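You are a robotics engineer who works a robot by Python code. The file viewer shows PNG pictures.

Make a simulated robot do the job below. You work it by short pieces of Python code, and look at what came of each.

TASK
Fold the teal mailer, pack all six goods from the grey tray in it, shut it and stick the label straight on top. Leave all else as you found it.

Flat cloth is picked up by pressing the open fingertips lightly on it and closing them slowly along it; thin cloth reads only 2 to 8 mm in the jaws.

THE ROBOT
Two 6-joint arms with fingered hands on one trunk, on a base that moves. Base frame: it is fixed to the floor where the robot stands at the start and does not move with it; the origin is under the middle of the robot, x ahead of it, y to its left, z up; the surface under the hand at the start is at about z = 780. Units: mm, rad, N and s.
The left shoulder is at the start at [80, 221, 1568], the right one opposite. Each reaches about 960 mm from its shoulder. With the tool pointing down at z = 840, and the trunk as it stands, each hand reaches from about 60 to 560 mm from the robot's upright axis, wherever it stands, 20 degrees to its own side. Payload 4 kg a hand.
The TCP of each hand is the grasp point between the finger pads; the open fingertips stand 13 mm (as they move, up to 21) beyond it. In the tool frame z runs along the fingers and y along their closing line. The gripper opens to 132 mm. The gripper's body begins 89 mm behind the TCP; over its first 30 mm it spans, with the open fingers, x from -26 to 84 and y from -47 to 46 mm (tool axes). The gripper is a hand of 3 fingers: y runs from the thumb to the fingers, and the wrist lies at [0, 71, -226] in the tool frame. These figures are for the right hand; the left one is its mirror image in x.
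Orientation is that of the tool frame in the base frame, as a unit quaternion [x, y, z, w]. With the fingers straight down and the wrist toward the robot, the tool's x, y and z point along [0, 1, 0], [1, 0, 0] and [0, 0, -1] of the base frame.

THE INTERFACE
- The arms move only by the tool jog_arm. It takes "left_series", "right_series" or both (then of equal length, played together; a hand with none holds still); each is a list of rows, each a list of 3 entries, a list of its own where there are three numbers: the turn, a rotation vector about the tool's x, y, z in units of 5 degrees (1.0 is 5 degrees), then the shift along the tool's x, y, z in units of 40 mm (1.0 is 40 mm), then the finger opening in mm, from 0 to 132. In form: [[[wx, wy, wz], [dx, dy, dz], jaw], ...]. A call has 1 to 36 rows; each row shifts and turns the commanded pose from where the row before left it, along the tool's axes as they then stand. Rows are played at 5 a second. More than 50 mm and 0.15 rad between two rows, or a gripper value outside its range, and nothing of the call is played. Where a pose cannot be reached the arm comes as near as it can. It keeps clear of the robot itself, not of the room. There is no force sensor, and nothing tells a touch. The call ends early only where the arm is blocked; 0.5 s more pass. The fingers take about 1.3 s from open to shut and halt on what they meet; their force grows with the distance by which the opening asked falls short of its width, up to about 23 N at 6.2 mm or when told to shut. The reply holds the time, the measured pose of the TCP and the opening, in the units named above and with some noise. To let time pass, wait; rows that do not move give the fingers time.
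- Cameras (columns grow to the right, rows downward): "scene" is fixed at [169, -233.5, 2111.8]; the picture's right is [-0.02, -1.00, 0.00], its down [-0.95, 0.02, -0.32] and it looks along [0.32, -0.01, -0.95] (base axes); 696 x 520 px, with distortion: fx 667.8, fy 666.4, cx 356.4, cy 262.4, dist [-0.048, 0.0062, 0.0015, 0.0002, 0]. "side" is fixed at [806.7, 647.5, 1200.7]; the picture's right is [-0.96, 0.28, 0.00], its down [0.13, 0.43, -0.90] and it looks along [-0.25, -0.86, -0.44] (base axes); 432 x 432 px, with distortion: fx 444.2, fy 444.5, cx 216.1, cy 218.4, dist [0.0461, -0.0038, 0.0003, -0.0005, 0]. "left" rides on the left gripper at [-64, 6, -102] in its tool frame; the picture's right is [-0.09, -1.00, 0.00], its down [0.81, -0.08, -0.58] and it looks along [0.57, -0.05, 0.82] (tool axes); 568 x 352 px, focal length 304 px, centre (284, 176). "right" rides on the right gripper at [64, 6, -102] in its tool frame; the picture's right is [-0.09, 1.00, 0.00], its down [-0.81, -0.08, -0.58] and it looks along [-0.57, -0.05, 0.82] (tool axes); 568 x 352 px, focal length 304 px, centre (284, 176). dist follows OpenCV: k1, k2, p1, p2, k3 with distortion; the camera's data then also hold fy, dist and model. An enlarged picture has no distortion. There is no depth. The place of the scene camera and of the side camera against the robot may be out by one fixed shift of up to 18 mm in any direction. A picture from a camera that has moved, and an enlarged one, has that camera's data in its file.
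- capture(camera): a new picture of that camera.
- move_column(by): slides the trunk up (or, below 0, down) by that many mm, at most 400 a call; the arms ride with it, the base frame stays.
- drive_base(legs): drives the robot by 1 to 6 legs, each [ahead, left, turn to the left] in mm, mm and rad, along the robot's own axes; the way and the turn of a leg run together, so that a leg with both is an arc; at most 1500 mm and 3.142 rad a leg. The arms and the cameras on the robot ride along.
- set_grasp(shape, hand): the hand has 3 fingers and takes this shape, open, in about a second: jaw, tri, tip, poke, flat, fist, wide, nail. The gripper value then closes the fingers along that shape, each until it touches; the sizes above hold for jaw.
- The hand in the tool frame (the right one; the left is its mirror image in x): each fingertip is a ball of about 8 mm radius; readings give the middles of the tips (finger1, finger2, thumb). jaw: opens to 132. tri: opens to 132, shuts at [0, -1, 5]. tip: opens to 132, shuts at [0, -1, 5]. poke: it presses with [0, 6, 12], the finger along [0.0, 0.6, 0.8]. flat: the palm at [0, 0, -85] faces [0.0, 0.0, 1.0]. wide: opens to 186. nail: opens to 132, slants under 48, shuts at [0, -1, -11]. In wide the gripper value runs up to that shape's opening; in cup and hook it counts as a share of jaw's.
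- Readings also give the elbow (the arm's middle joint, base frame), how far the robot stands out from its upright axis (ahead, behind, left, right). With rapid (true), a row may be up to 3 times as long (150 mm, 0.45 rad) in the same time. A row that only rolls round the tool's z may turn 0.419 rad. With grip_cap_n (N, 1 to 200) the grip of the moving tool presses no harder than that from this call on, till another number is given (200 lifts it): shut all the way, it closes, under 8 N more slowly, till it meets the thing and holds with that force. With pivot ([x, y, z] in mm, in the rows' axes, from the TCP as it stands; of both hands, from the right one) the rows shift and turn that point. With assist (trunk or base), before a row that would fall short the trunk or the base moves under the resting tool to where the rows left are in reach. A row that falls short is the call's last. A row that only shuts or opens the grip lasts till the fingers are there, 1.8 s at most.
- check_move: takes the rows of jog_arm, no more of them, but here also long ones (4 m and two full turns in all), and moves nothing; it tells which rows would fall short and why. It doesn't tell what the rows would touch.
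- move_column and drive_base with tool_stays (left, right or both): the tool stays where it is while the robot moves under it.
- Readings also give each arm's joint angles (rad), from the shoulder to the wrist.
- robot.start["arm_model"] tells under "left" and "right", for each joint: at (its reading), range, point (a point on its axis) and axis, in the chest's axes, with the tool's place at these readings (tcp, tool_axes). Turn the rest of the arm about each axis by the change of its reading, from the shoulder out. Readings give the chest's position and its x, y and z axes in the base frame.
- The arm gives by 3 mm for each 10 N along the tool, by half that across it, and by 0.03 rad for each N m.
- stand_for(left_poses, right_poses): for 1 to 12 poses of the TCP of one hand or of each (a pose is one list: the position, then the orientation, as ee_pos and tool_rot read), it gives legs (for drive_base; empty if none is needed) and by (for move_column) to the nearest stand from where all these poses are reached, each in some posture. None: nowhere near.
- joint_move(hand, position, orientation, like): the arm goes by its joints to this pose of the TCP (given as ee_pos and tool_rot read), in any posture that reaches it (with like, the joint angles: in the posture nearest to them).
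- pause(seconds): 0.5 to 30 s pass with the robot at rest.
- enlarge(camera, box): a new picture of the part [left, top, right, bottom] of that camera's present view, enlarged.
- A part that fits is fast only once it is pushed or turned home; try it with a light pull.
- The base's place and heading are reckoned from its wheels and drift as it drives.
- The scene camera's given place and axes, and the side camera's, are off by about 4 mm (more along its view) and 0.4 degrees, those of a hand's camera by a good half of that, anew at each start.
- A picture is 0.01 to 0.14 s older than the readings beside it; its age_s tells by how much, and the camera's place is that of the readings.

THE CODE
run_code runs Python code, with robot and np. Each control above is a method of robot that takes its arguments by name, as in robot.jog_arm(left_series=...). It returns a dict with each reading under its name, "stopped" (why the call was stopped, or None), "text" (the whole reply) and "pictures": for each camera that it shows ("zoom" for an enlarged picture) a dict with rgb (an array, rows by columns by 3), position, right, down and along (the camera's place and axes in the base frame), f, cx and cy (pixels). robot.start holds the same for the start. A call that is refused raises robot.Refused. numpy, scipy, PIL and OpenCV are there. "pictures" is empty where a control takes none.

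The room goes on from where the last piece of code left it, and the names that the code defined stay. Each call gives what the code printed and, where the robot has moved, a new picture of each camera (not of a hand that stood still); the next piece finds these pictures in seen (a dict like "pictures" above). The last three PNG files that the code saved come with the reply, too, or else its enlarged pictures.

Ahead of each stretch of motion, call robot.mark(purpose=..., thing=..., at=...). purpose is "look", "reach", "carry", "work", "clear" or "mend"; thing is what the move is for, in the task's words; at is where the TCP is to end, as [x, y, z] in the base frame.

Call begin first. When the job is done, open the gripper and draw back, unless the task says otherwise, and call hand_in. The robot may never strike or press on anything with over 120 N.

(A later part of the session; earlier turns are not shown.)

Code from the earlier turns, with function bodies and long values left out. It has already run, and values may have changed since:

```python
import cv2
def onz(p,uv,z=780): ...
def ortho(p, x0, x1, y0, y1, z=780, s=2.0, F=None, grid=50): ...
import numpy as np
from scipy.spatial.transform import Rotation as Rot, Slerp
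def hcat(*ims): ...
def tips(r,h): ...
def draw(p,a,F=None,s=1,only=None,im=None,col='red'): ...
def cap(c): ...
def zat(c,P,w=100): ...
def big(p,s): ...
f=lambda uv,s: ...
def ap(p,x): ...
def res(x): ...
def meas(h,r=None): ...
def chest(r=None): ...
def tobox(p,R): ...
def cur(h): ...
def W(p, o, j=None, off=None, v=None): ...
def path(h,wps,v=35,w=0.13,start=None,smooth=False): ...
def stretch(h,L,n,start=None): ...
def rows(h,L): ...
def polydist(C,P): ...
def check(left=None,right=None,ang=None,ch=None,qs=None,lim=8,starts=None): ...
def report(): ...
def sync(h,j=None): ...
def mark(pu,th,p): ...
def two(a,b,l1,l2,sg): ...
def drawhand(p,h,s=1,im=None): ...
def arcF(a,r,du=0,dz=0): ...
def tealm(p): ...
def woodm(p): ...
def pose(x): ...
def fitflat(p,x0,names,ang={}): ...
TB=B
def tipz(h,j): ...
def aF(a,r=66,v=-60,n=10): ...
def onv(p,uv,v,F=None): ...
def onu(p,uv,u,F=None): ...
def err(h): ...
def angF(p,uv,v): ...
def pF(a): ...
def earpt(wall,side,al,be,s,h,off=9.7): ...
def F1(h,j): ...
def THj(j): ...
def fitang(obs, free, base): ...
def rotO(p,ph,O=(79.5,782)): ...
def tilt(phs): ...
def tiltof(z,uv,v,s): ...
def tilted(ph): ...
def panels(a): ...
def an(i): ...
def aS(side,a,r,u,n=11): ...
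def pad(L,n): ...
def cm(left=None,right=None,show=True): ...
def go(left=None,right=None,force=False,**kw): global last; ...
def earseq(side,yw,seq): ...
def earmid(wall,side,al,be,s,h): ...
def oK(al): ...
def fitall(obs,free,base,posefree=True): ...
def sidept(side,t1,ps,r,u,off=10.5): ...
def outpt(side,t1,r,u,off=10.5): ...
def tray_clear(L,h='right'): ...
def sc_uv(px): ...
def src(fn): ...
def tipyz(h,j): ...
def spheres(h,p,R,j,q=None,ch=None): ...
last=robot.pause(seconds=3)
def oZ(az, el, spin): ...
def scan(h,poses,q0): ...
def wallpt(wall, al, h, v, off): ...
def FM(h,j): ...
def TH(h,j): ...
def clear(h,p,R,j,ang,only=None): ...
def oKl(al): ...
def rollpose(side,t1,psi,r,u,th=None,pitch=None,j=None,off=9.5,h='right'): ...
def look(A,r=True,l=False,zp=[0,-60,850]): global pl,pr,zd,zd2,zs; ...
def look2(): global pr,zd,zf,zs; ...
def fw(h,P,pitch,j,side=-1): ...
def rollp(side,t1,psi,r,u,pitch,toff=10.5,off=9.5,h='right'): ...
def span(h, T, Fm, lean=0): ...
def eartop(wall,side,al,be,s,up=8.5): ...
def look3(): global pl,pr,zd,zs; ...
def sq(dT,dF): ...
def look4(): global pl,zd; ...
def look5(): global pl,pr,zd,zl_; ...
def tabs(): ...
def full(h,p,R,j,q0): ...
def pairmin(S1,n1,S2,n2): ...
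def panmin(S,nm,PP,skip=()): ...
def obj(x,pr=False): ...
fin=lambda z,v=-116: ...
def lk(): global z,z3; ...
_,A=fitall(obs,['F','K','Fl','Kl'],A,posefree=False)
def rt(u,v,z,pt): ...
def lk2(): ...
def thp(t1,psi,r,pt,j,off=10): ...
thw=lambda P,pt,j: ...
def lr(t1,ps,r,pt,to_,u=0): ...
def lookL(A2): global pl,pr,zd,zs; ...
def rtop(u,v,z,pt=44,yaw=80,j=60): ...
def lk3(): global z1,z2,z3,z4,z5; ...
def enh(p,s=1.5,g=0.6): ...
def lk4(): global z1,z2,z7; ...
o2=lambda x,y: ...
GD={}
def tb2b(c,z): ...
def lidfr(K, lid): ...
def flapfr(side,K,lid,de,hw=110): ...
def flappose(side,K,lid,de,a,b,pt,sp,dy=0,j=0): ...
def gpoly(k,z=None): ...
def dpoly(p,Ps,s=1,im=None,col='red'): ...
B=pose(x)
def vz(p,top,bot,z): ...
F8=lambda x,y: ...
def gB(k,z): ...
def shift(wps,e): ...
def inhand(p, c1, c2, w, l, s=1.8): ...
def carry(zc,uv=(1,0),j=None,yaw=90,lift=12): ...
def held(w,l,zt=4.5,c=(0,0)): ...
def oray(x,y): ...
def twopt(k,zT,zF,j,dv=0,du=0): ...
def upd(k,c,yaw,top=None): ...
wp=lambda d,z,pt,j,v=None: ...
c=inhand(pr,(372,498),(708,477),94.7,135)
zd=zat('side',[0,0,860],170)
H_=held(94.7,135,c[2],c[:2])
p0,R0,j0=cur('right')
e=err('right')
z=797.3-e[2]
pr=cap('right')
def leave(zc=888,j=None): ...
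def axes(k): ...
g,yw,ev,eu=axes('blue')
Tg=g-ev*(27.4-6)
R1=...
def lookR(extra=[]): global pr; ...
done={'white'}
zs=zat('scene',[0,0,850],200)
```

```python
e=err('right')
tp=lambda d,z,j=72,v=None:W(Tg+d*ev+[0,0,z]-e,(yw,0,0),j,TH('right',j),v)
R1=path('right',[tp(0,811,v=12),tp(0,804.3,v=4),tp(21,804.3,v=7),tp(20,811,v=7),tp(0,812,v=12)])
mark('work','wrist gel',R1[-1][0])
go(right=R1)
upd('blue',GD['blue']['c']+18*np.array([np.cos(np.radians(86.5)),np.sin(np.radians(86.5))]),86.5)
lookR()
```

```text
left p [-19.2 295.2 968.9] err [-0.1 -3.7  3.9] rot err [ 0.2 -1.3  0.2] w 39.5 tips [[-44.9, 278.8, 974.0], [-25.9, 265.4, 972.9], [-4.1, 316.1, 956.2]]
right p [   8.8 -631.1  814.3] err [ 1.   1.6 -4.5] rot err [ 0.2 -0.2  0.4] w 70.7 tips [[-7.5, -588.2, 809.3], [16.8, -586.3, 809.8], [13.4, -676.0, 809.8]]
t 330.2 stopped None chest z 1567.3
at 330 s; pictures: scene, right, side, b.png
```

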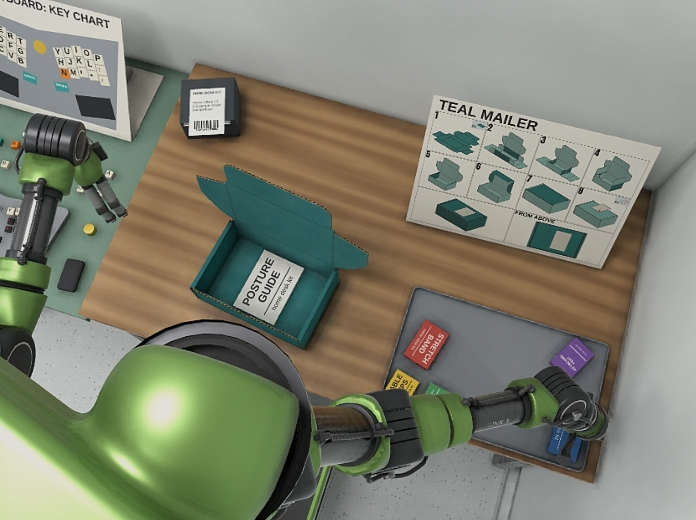

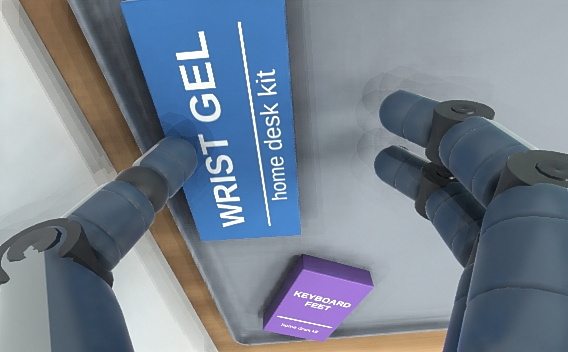

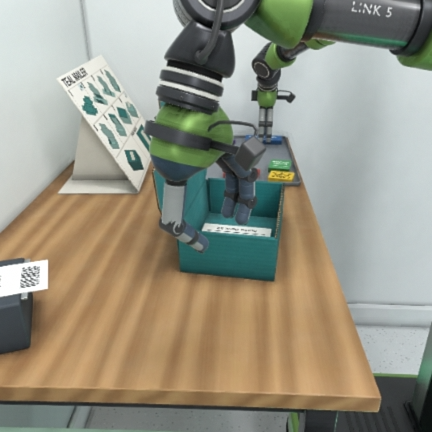

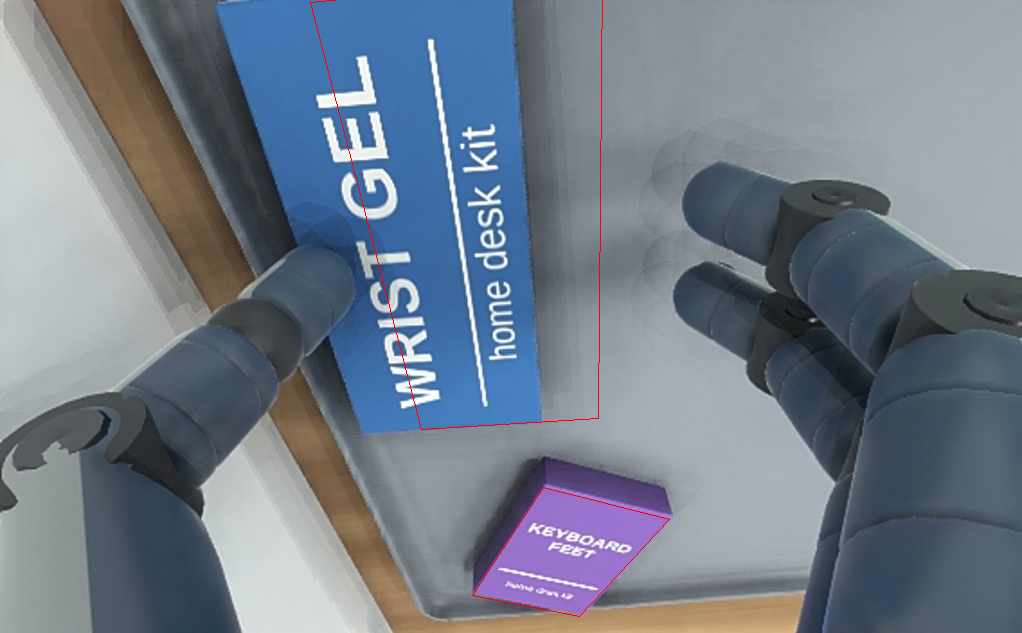

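```python
upd('blue',[-86.9,-683],86.5)
e=err('right')*0+np.array([1.2,1,-3.2])
R1=path('right',[tp(-9,808,v=8),tp(-9,801,v=3)])
mark('work','wrist gel',R1[-1][0])
go(right=R1)
print(TB.inv(tips(last,'right')).round(1))
lookR()
```

```text
left p [-19.2 295.2 968.6] err [-0.1 -3.7  3.6] rot err [ 0.2 -1.3  0.2] w 39.5 tips [[-44.9, 278.8, 973.7], [-25.9, 265.4, 972.6], [-4.1, 316.1, 955.9]]
right p [  10.7 -641.3  804.3] err [ 1.9  1.  -4.4] rot err [0.  0.  0.4] w 73.8 tips [[-5.6, -598.3, 799.2], [18.7, -596.4, 799.6], [14.7, -687.9, 799.0]]
t 331.8 stopped None chest z 1567.2
[[ -95.1 -623.6  799.2]
 [ -70.7 -625.3  799.6]
 [ -88.3 -715.2  799. ]]
at 332 s; pictures: scene, right, side, b.png
```

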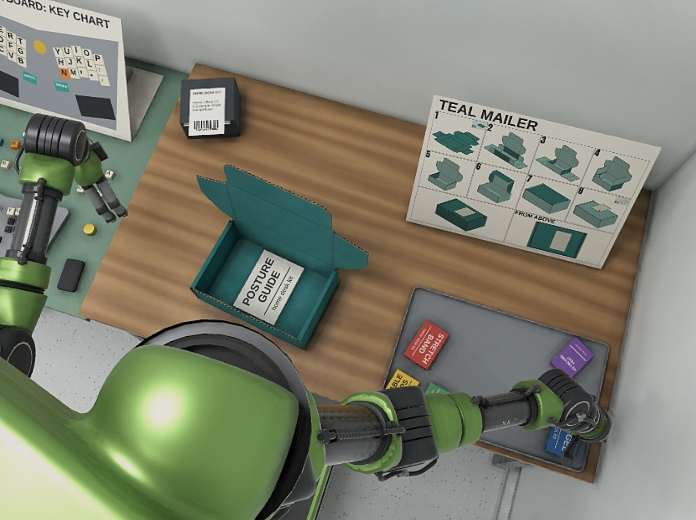

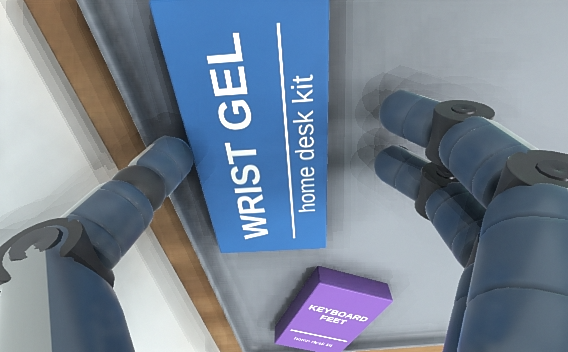

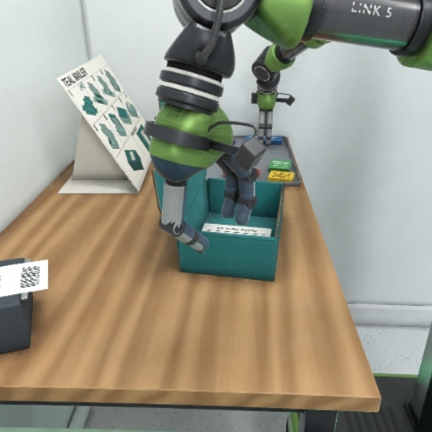

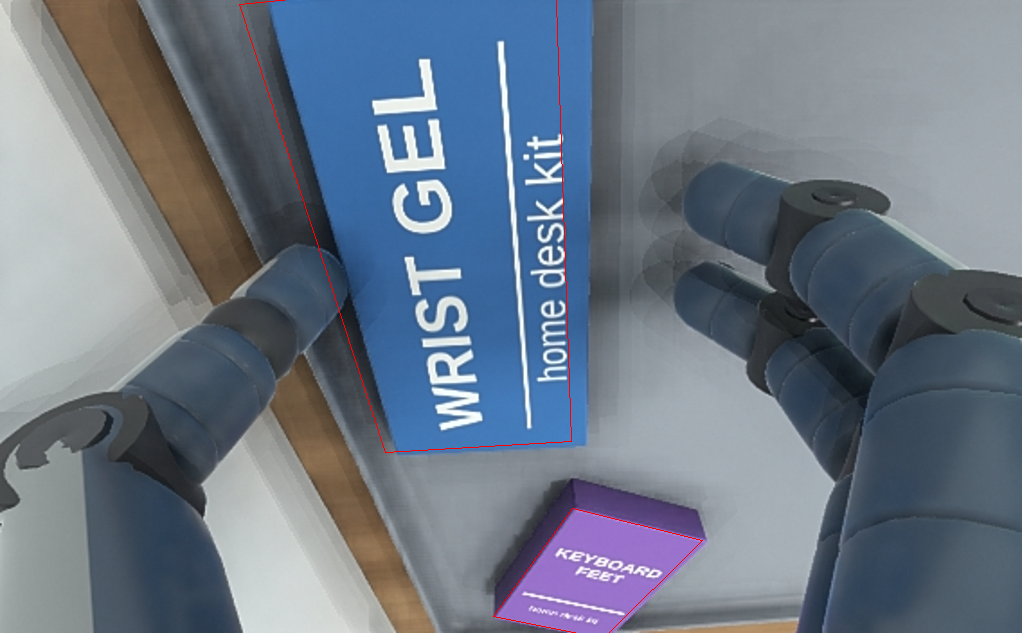

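```python
e=np.array([1.7,1,-4.6])
R1=path('right',[tp(-3,798,70,4),tp(3,794.6,64,3)])
R1+=[R1[-1][:2]+(30,)]
mark('reach','wrist gel',R1[-1][0])
go(right=R1,grip_cap_n=7)
T_=tips(last,'right');print(np.linalg.norm(T_[:2].mean(0)-T_[2]),TB.inv(T_).round(1))
lookR()
```

```text
left p [-19.2 295.2 968.8] err [-0.1 -3.7  3.8] rot err [ 0.2 -1.3  0.2] w 39.5 tips [[-44.9, 278.8, 973.9], [-25.9, 265.4, 972.8], [-4.1, 316.1, 956.1]]
right p [   9.9 -634.2  799.5] err [ 2.3  0.2 -4.2] rot err [ 0.2 -0.3  0.4] w 50.7 tips [[-5.3, -601.5, 794.0], [19.0, -600.2, 794.8], [13.1, -668.0, 794.7]]
t 334.3 stopped None chest z 1567.3
67.45201998457865 [[ -95.3 -626.7  794. ]
 [ -71.1 -629.1  794.8]
 [ -86.9 -695.3  794.7]]
at 334 s; pictures: scene, right, side, b.png
```

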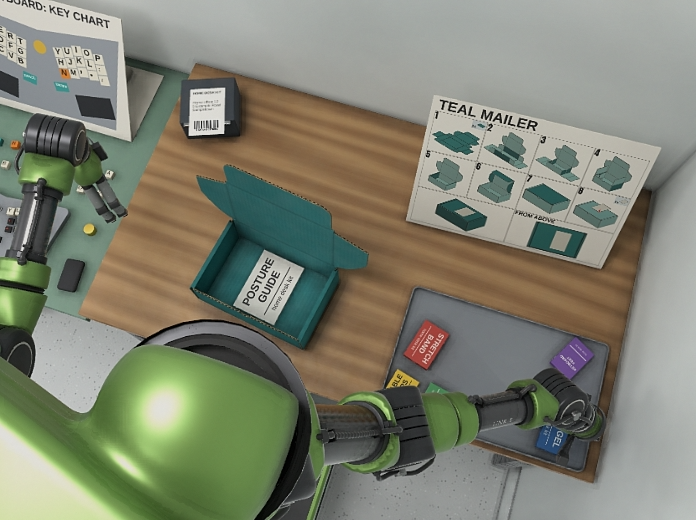

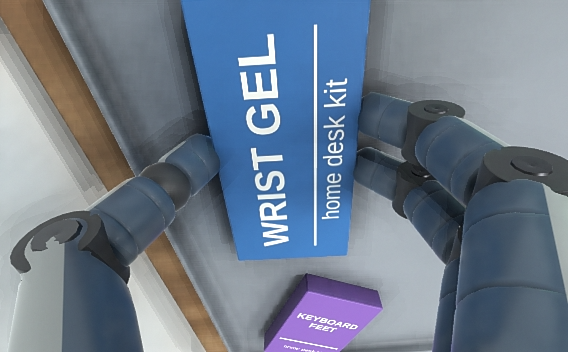

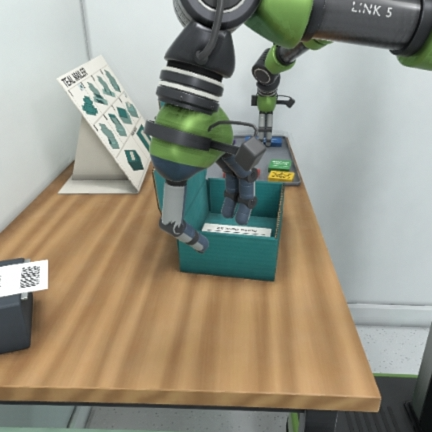

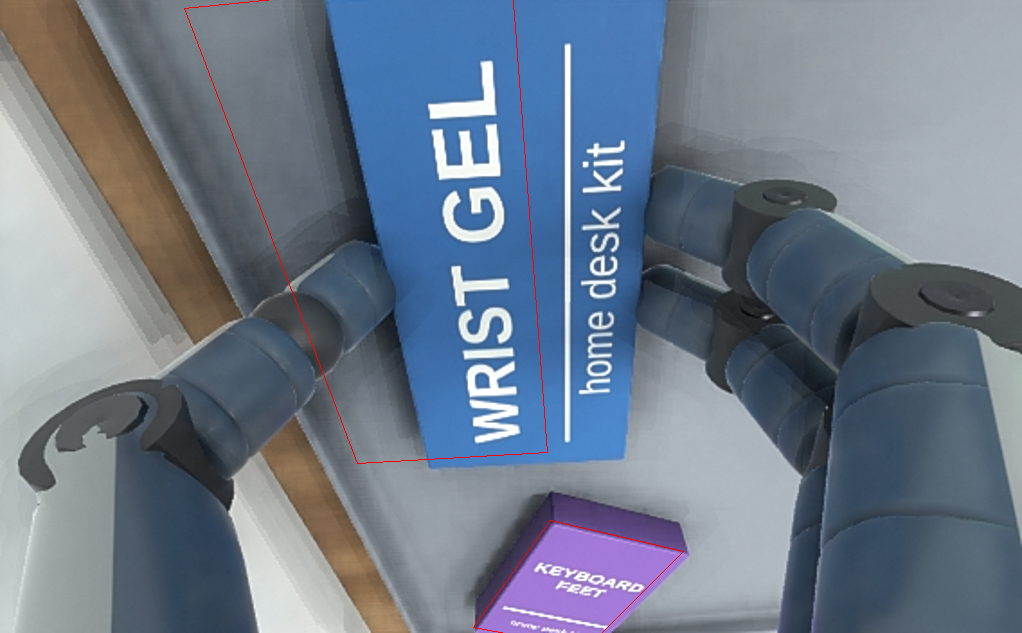

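```python
c=inhand(pr,(430,468),(625,458),54.8,115.3)
def tobox_path(uv,z,yaw=90):
    p0,R0,j0=cur('right')
    return path('right',[(p0+[0,0,16],R0,j0,8),(p0+[-3,12,50],R0,j0,22),W([0,-225,886],(yaw+1,0,0)),W([0,-100,889],(yaw,0,0)),W([uv[0],uv[1]-8,max(876,z+12)],(yaw,0,0),v=34),W([uv[0],uv[1],z],(yaw,0,0),v=24)],v=44)
R1=tobox_path((5,-1),826)
q=check(right=R1,ang=A,lim=12)
mark('carry','wrist gel',[4,0,807])
go(right=R1)
def lookB(w,l,c):
    global pr,zs,zd
    pr=cap('right');zs=zat('scene',[0,0,830],170);zd=zat('side',[0,0,840],130)
    H_=held(w,l,c[2],c[:2]);print(B.inv(H_).round(1).tolist())
    hcat(dpoly(zs,[H_],1.3,draw(zs,A,s=1.3),'yellow'),dpoly(zd,[H_],1.6,draw(zd,A,s=1.6),'yellow')).save('a.png');draw(pr,A,s=1.8).save('b.png')
lookB(54.8,115.3,c)
```

```text
top z 800.3 centre(tool) [-0.2  0.5 -0.5] turn 1.1
rows 23 margins {'left': (np.float64(0.51), 'j7', 22), 'right': (np.float64(0.1), 'j6', 18)} max dq {'left': np.float64(0.04), 'right': np.float64(0.14)}
   hands ((138.6), 'f2m', 'wrist', 22)
left p [-20.6 297.  967.4] err [-1.5 -1.8  2.4] rot err [ 0.1 -1.3  0.2] w 39.5 tips [[-46.3, 280.7, 972.5], [-27.3, 267.3, 971.5], [-5.5, 318.0, 954.6]]
right p [  4.    1.6 823. ] err [-1.   2.6 -3. ] rot err [ 0.1 -0.2  0.6] w 29.9 tips [[-8.1, 24.0, 818.0], [15.3, 23.2, 818.4], [3.4, -21.3, 819.0]]
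t 339.6 stopped None chest z 1567.3
[[-53.7, 28.8, 823.3], [61.6, 30.1, 823.7], [62.2, -24.7, 823.7], [-53.1, -26.0, 823.2]]
at 340 s; pictures: scene, right, side, a.png, b.png
```

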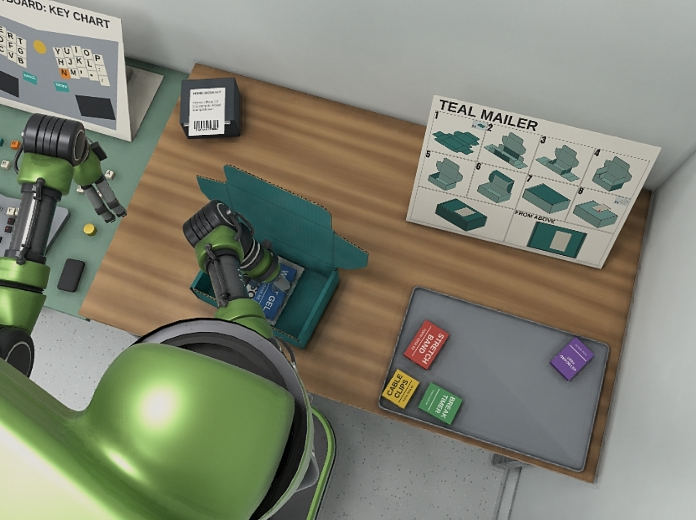

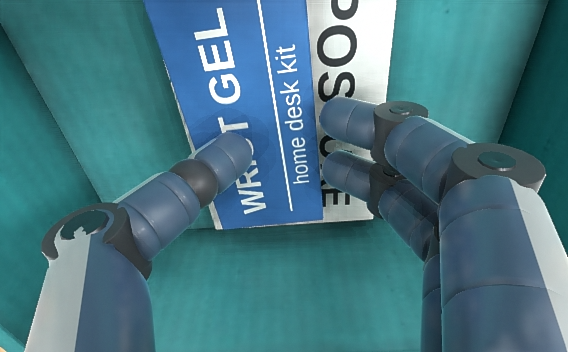

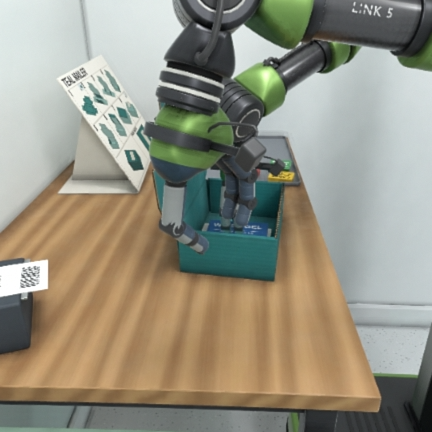

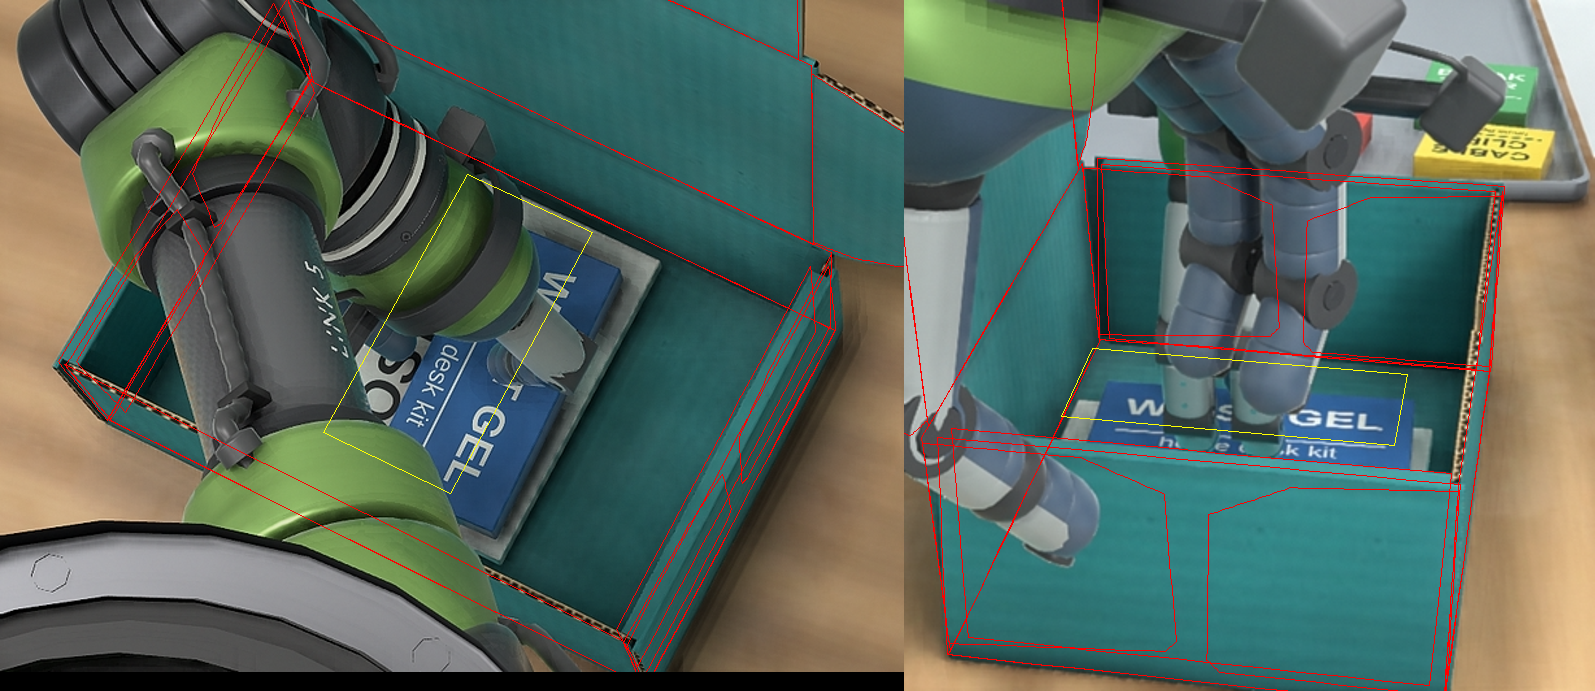

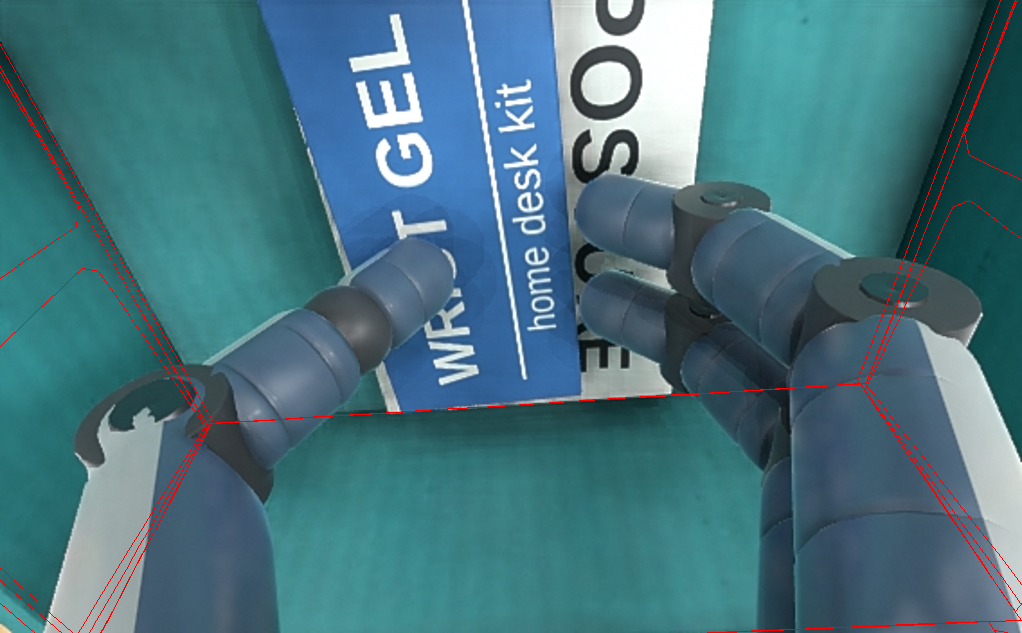

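```python
done={'white','blue'}
g,yw,ev,eu=axes('green')
p0,R0,j0=cur('right')
wps=[(np.r_[p0[:2],868],R0,45,25),W([-2,-28,888],(90,0,0),60,v=35),W([-8,-185,890],(89,0,0),78),W(g-2*ev+[8,40,862],(yw,0,0),78),W(g-2*ev+[0,0,826],(yw,0,0),78,v=25)]
R1=path('right',wps,v=48)
q=check(right=R1,ang=A,lim=12)
mark('reach','break timer',g+[0,0,799])
go(right=R1)
lookR();zs=zat('scene',[0,0,820],170);ortho(zs,-100,110,-135,135,z=803,s=3.5,F=B,grid=25).save('a.png')
```

```text
rows 15 margins {'left': (np.float64(0.51), 'j7', 0), 'right': (np.float64(0.07), 'j6', 2)} max dq {'left': np.float64(0.04), 'right': np.float64(0.16)}
   hands ((142.7), 'f2m', 'wrist', 0)
left p [-19.7 295.7 968.4] err [-0.5 -3.1  3.4] rot err [ 0.2 -1.3  0.2] w 39.5 tips [[-45.4, 279.4, 973.5], [-26.3, 266.0, 972.4], [-4.5, 316.7, 955.7]]
right p [ -55.6 -414.6  820.6] err [ 1.   0.6 -5.4] rot err [ 0.2 -0.1  0.6] w 77.4 tips [[-65.4, -366.6, 815.9], [-42.3, -367.7, 814.9], [-57.4, -463.5, 816.6]]
t 343.0 stopped None chest z 1567.6
at 343 s; pictures: scene, right, side, b.png, a.png
```

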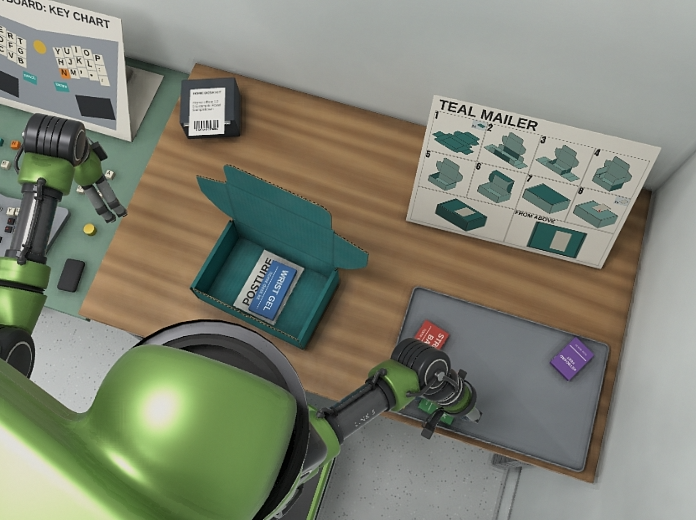

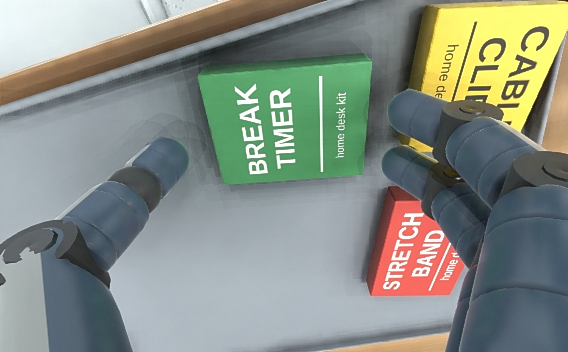

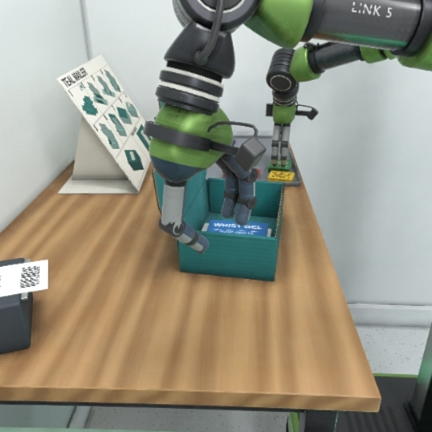

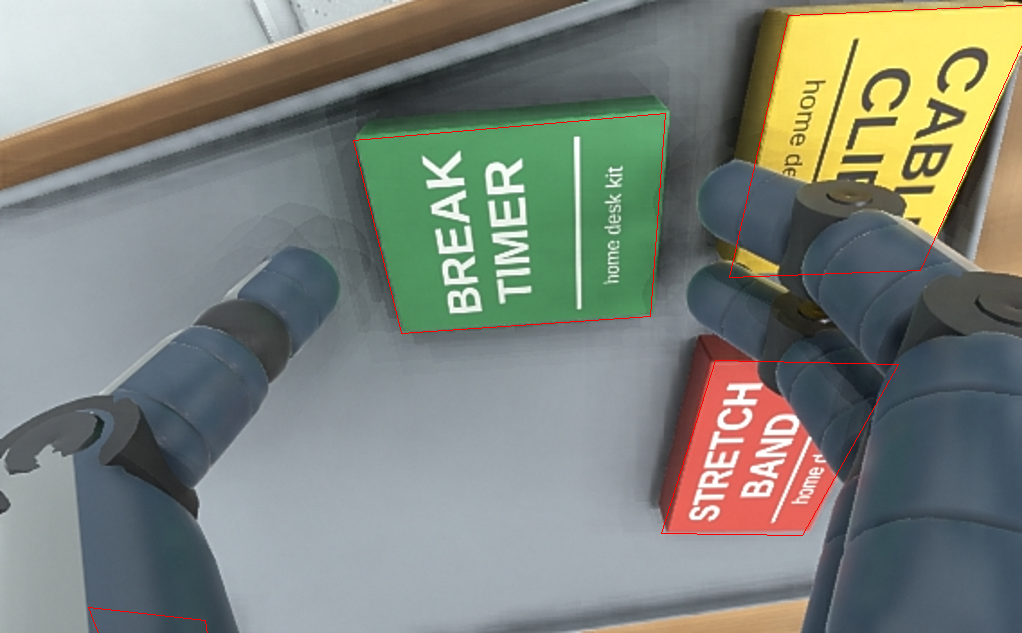

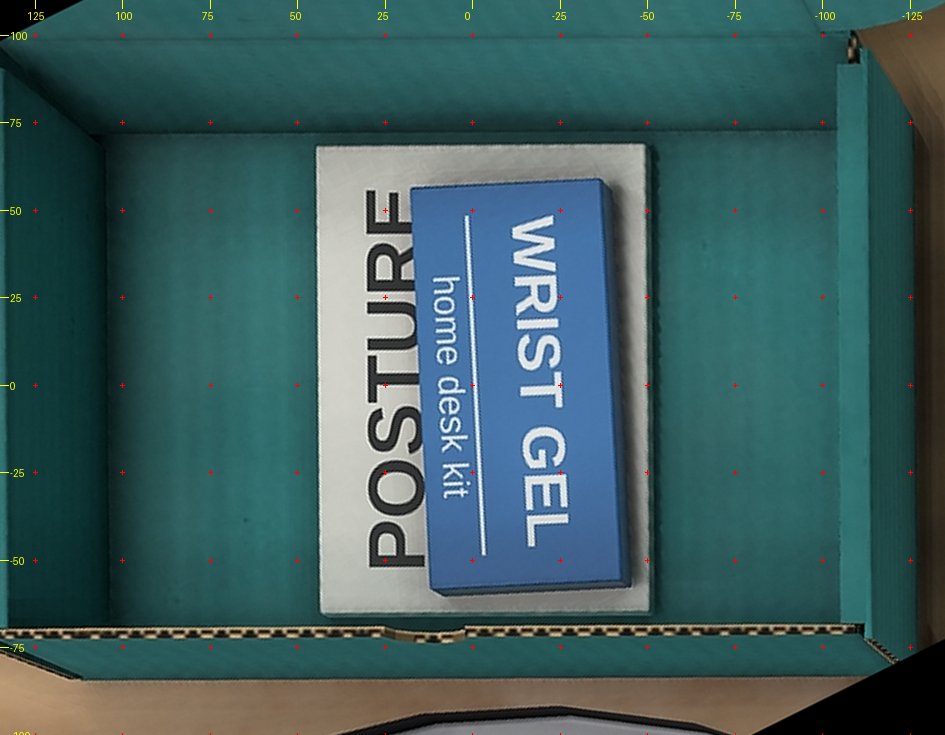

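```python
e=err('right');e[2]=-4.6
R1=path('right',[W(g-1.5*ev+[0,0,806]-e,(yw,0,0),77,v=9),W(g-1.5*ev+[0,0,798.7]-e,(yw,0,0),77,v=4)])
R1+=[R1[-1][:2]+(40,)]
go(right=R1,grip_cap_n=14)
def bd():
    T_=tips(last,'right');print('balls',round(np.linalg.norm(T_[:2].mean(0)-T_[2]),1),'tool',last['right_fingertips'])
bd();lookR();pr1=pr
```

```text
left p [-19.7 295.9 968.4] err [-0.6 -2.9  3.4] rot err [ 0.1 -1.3  0.2] w 39.5 tips [[-45.4, 279.6, 973.5], [-26.4, 266.2, 972.5], [-4.6, 316.9, 955.6]]
right p [ -56.3 -413.6  799.4] err [ 1.4  1.8 -3.9] rot err [0.2 0.  0.6] w 64.4 tips [[-67.2, -372.2, 794.2], [-43.1, -373.1, 794.3], [-57.2, -454.4, 794.5]]
t 345.4 stopped None chest z 1567.6
balls 81.8 tool [[12.4, 40.9, 5.4], [-11.7, 40.9, 5.2], [-0.6, -40.9, 4.7]]
at 345 s; pictures: scene, right, side, b.png
```

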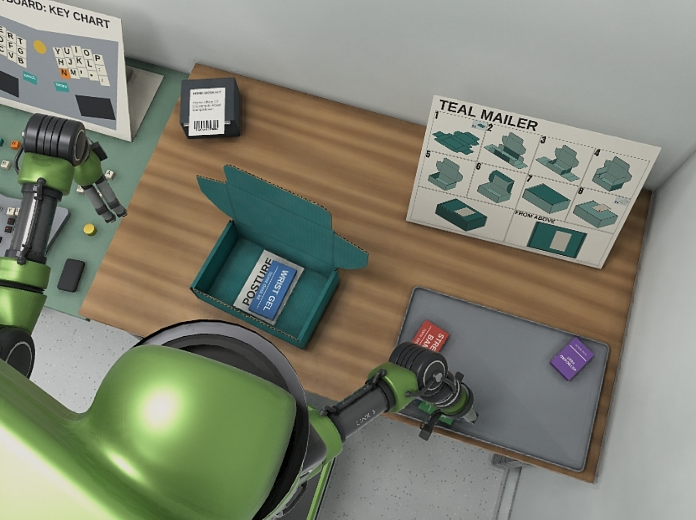

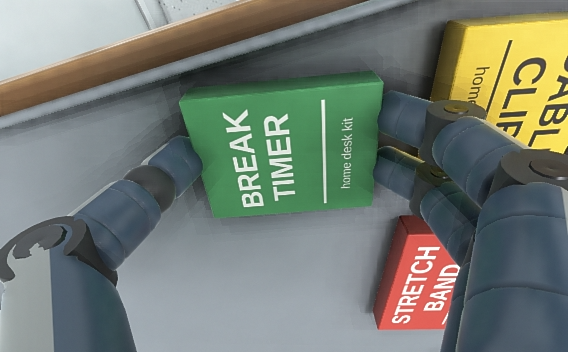

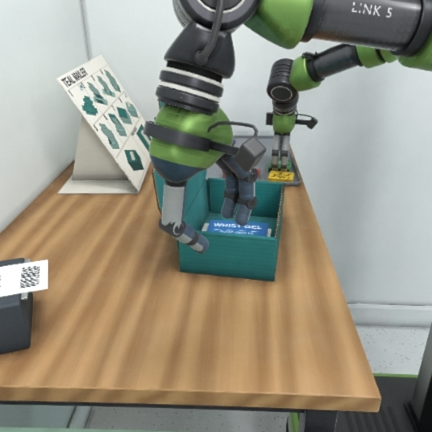

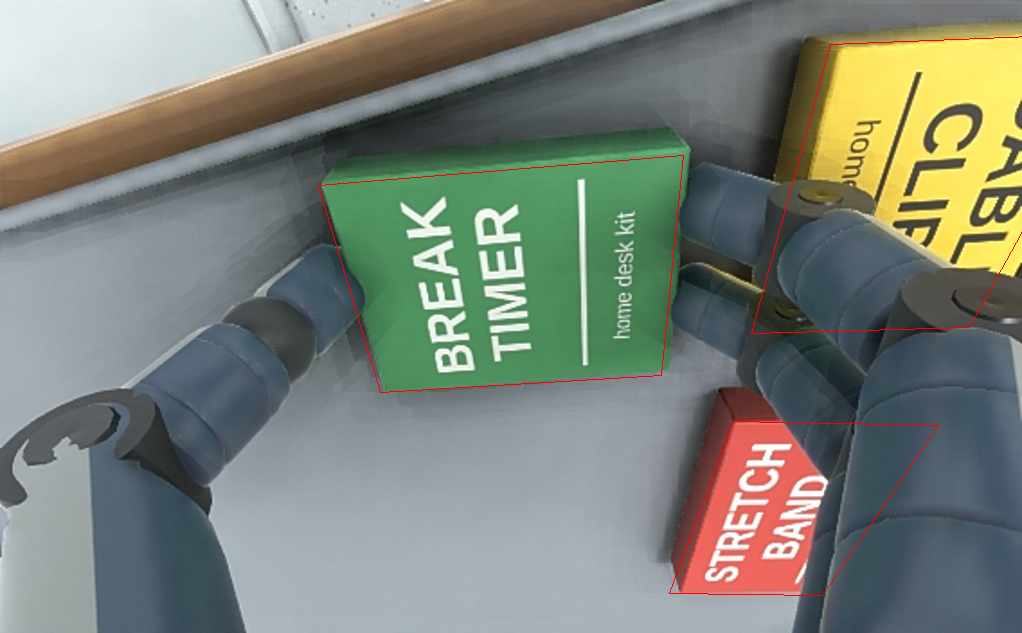

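```python
def creep(pa,pb,box):
    ga,gb=[cv2.cvtColor(p['rgb'],cv2.COLOR_RGB2GRAY).astype(np.float32) for p in(pa,pb)]
    l,t,r,b=box;T=ga[t:b,l:r];M=np.array([[1,0,l],[0,1,t]],np.float32)
    cc,M=cv2.findTransformECC(T,gb,M,cv2.MOTION_AFFINE,(cv2.TERM_CRITERIA_EPS|cv2.TERM_CRITERIA_COUNT,200,1e-6),None,3)
    c=np.array([(r-l)/2,(b-t)/2,1]);d=M@c-(c[:2]+[l,t]);print('cc %.3f shift px'%cc,d.round(2),'scale x %.4f -> sunk ~%.2f mm'%(M[0,0],(1-M[0,0])*105),'rot %.2f'%np.degrees(M[1,0]))
p0,R0,j0=cur('right')
R1=path('right',[(p0+[0,0,24],R0,j0,8)])
mark('carry','break timer',[-28,-14,820])
go(right=R1);bd()
pr=cap('right');creep(pr1,pr,(215,105,360,200));big(pr,1.8).save('b.png');pr2=pr
```

```text
left p [-19.8 296.  968.5] err [-0.6 -2.9  3.5] rot err [ 0.1 -1.3  0.2] w 39.5 tips [[-45.5, 279.7, 973.6], [-26.4, 266.2, 972.6], [-4.6, 316.9, 955.7]]
right p [ -56.8 -415.3  824.1] err [ 0.9  0.1 -3.2] rot err [0.2 0.  0.6] w 64.5 tips [[-67.7, -373.9, 818.9], [-43.6, -374.8, 819.0], [-57.6, -456.2, 819.2]]
t 346.5 stopped None chest z 1567.6
balls 81.8 tool [[12.4, 40.9, 5.4], [-11.7, 40.9, 5.2], [-0.6, -40.9, 4.7]]
cc 0.997 shift px [-0.24 -0.12] scale x 0.9988 -> sunk ~0.13 mm rot -0.06
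at 346 s; pictures: scene, right, side, b.png
```

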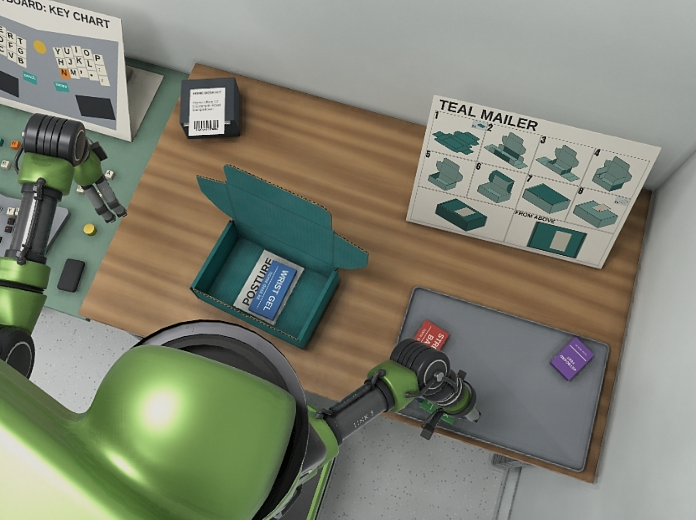

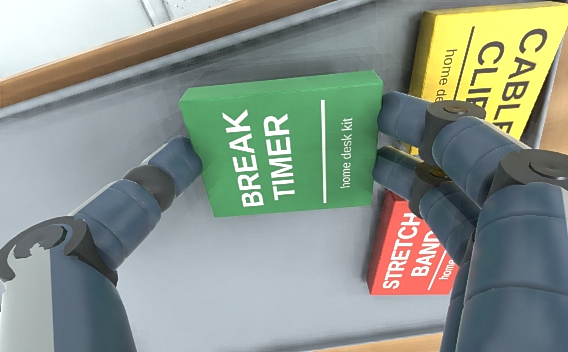

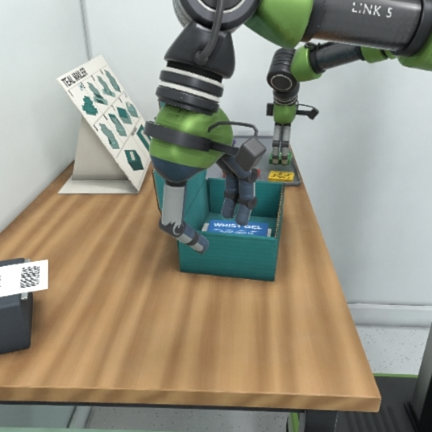

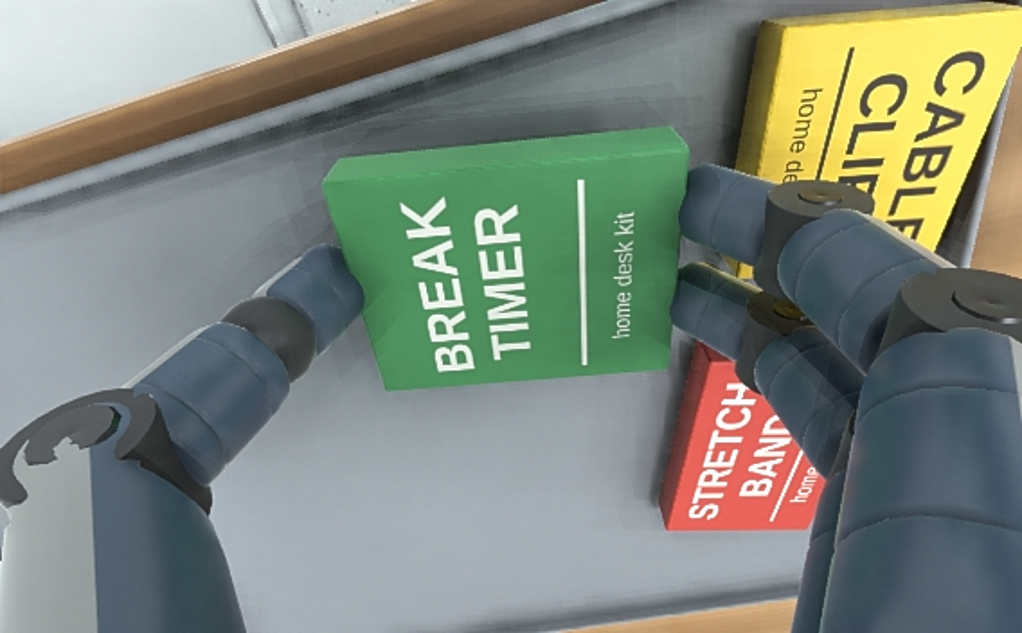

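```python
from scipy.interpolate import PchipInterpolator
def flow(h,wps,vmax=40,acc=12,v0=8,v1=8,start=None,w=0.11):
    s0=start or cur(h);P=[s0[0]]+[x[0] for x in wps];Rs=[s0[1]]+[x[1] for x in wps];J=[s0[2]]
    for x in wps:J.append(J[-1] if x[2] is None else x[2])
    P=np.array(P);d=[max(np.linalg.norm(P[i+1]-P[i]),np.linalg.norm(Rot.from_matrix(Rs[i].T@Rs[i+1]).as_rotvec())*vmax/w,1e-3) for i in range(len(P)-1)]
    s=np.r_[0,np.cumsum(d)];fp=PchipInterpolator(s,P);sl=Slerp(s,Rot.from_matrix(Rs))
    n=1
    while True:
        st=np.minimum(np.minimum(v0+acc*np.arange(n),v1+acc*np.arange(n)[::-1]),vmax)
        if st.sum()>=s[-1]:break
        n+=1
    t=np.cumsum(st)/st.sum()*s[-1];t[-1]=s[-1]
    return [(fp(x),sl(min(x,s[-1])).as_matrix(),float(np.interp(x,s,J))) for x in t]
c=inhand(pr,(385,390),(667,371),69.1,54)
def tobox2(uv,z,yaw=92.5):
    p0,R0,j0=cur('right')
    return flow('right',[(np.r_[p0[:2]+[2,14],866],R0,j0),W([uv[0]*.5-8,-215,888],(yaw,0,0)),W([uv[0]*.8,-100,890],(yaw,0,0)),W([uv[0],uv[1]-10,max(874,z+15)],(yaw,0,0)),W([uv[0],uv[1],z],(yaw,0,0))],vmax=40,v0=12)
R1=tobox2((-31,-16.5),838)
q=check(right=R1,ang=A,lim=12)
go(right=R1);bd()
lookB(69.1,54,c);creep(pr1,pr,(215,105,360,200))
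```

```text
top z 825.0 centre(tool) [ 0.2  2.1 -0.9] turn 0.4
rows 15 margins {'left': (np.float64(0.51), 'j7', 0), 'right': (np.float64(0.09), 'j6', 11)} max dq {'left': np.float64(0.04), 'right': np.float64(0.17)}
   hands ((154.2), 'f2m', 'wrist', 14)
left p [-18.6 296.5 967.5] err [ 0.6 -2.4  2.5] rot err [ 0.1 -1.3  0.2] w 39.5 tips [[-44.3, 280.2, 972.6], [-25.2, 266.7, 971.6], [-3.4, 317.4, 954.7]]
right p [-32.5 -16.3 833.3] err [-1.5  0.2 -4.7] rot err [ 0.2 -0.2  0.4] w 64.5 tips [[-47.0, 23.9, 828.0], [-22.9, 25.1, 828.3], [-29.9, -57.1, 828.5]]
t 350.3 stopped None chest z 1567.3
balls 81.8 tool [[12.4, 40.9, 5.4], [-11.7, 40.9, 5.2], [-0.6, -40.9, 4.7]]
[[-61.6, 18.9, 834.2], [-7.6, 21.6, 834.4], [-4.2, -47.4, 834.2], [-58.1, -50.1, 834.1]]
cc 0.985 shift px [-0.2   0.43] scale x 0.9964 -> sunk ~0.38 mm rot -0.04
at 350 s; pictures: scene, right, side, a.png, b.png
```

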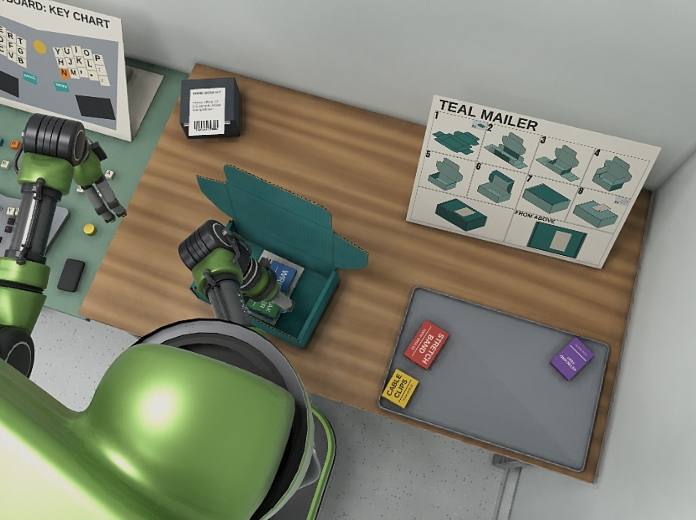

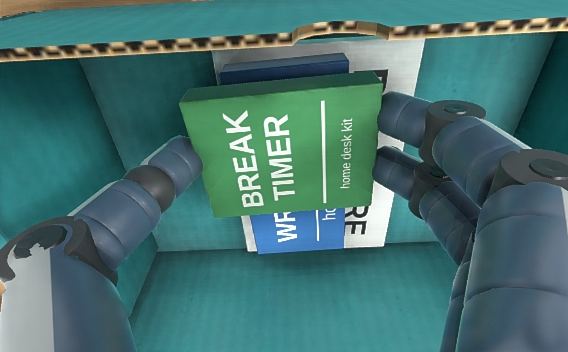

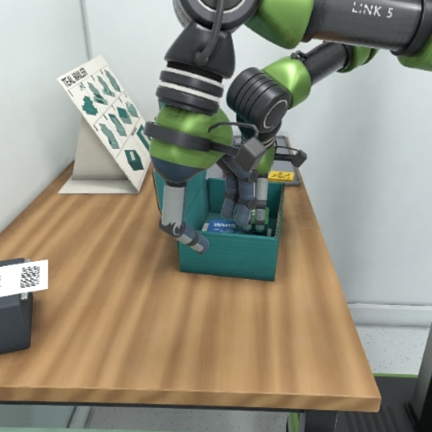

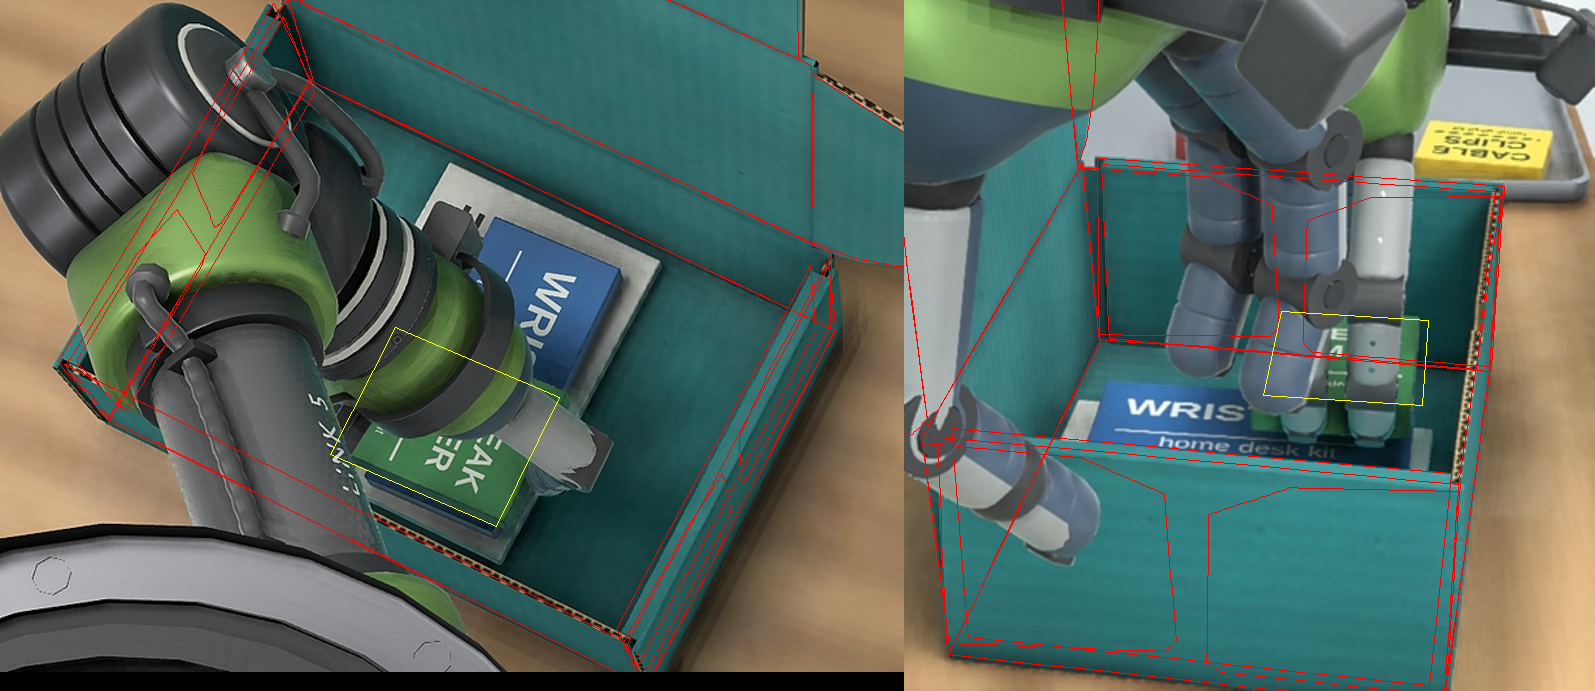

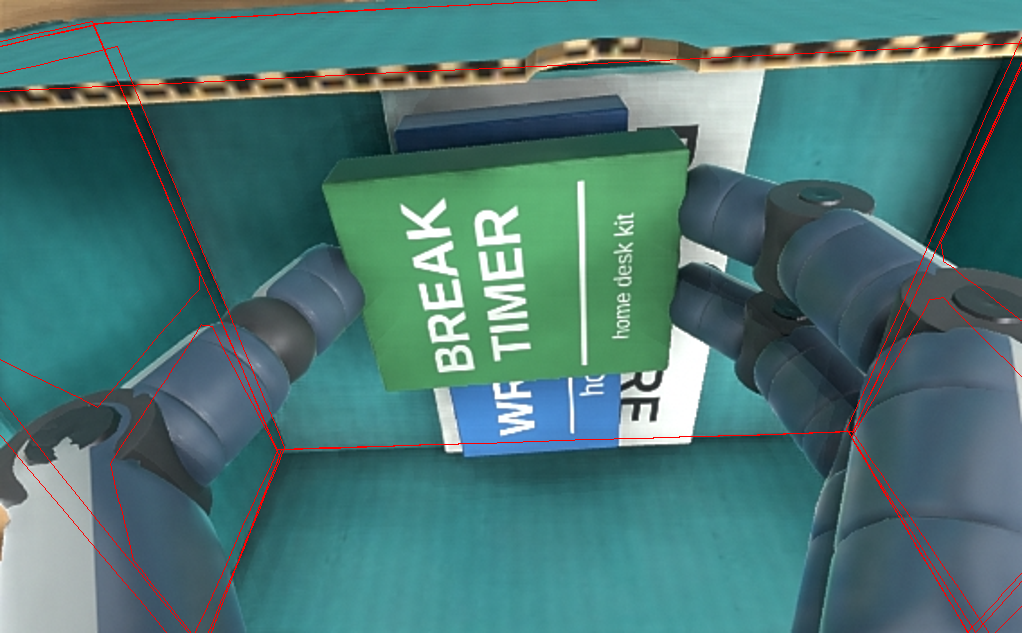

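```python
from scipy.optimize import brentq
zt_=brentq(lambda z:np.linalg.norm(onz(pr,f((397,129),1.8),z)-onz(pr,f((628,108),1.8),z))-54.8,760,900);print('gel top',zt_,[B.inv(onz(pr,f(x,1.8),zt_)).round(1) for x in((397,129),(628,108),(464,457))])
p0,R0,j0=cur('right');e=err('right')
z=819.0-e[2]
R1=path('right',[(np.r_[p0[:2]+[1,0],z+4],R0,j0,9),(np.r_[p0[:2]+[1,0],z],R0,j0,3)])
R1+=[R1[-1][:2]+(80,)]
mark('carry','break timer',[-31,-16,819])
go(right=R1)
pr=cap('right');draw(pr,A,s=1.8).save('b.png');creep(pr1,pr,(215,105,360,200))
```

```text
gel top 804.1926562093436 [array([-56.7, -42.3, 804.2]), array([-59.1,  12.5, 804.2]), array([ 60.8, -37.3, 804.2])]
left p [-18.6 296.5 967.5] err [ 0.6 -2.4  2.5] rot err [ 0.1 -1.3  0.2] w 39.5 tips [[-44.3, 280.2, 972.6], [-25.2, 266.7, 971.6], [-3.4, 317.4, 954.7]]
right p [-30.  -16.2 821.8] err [ 0.   0.3 -1.9] rot err [ 0.2 -0.2  0.4] w 79.4 tips [[-45.1, 31.0, 815.9], [-19.8, 32.0, 816.8], [-27.1, -65.2, 817.2]]
t 352.2 stopped None chest z 1567.3
cc 0.929 shift px [-0.35 -1.92] scale x 0.9858 -> sunk ~1.49 mm rot 0.28
at 352 s; pictures: scene, right, side, b.png
```

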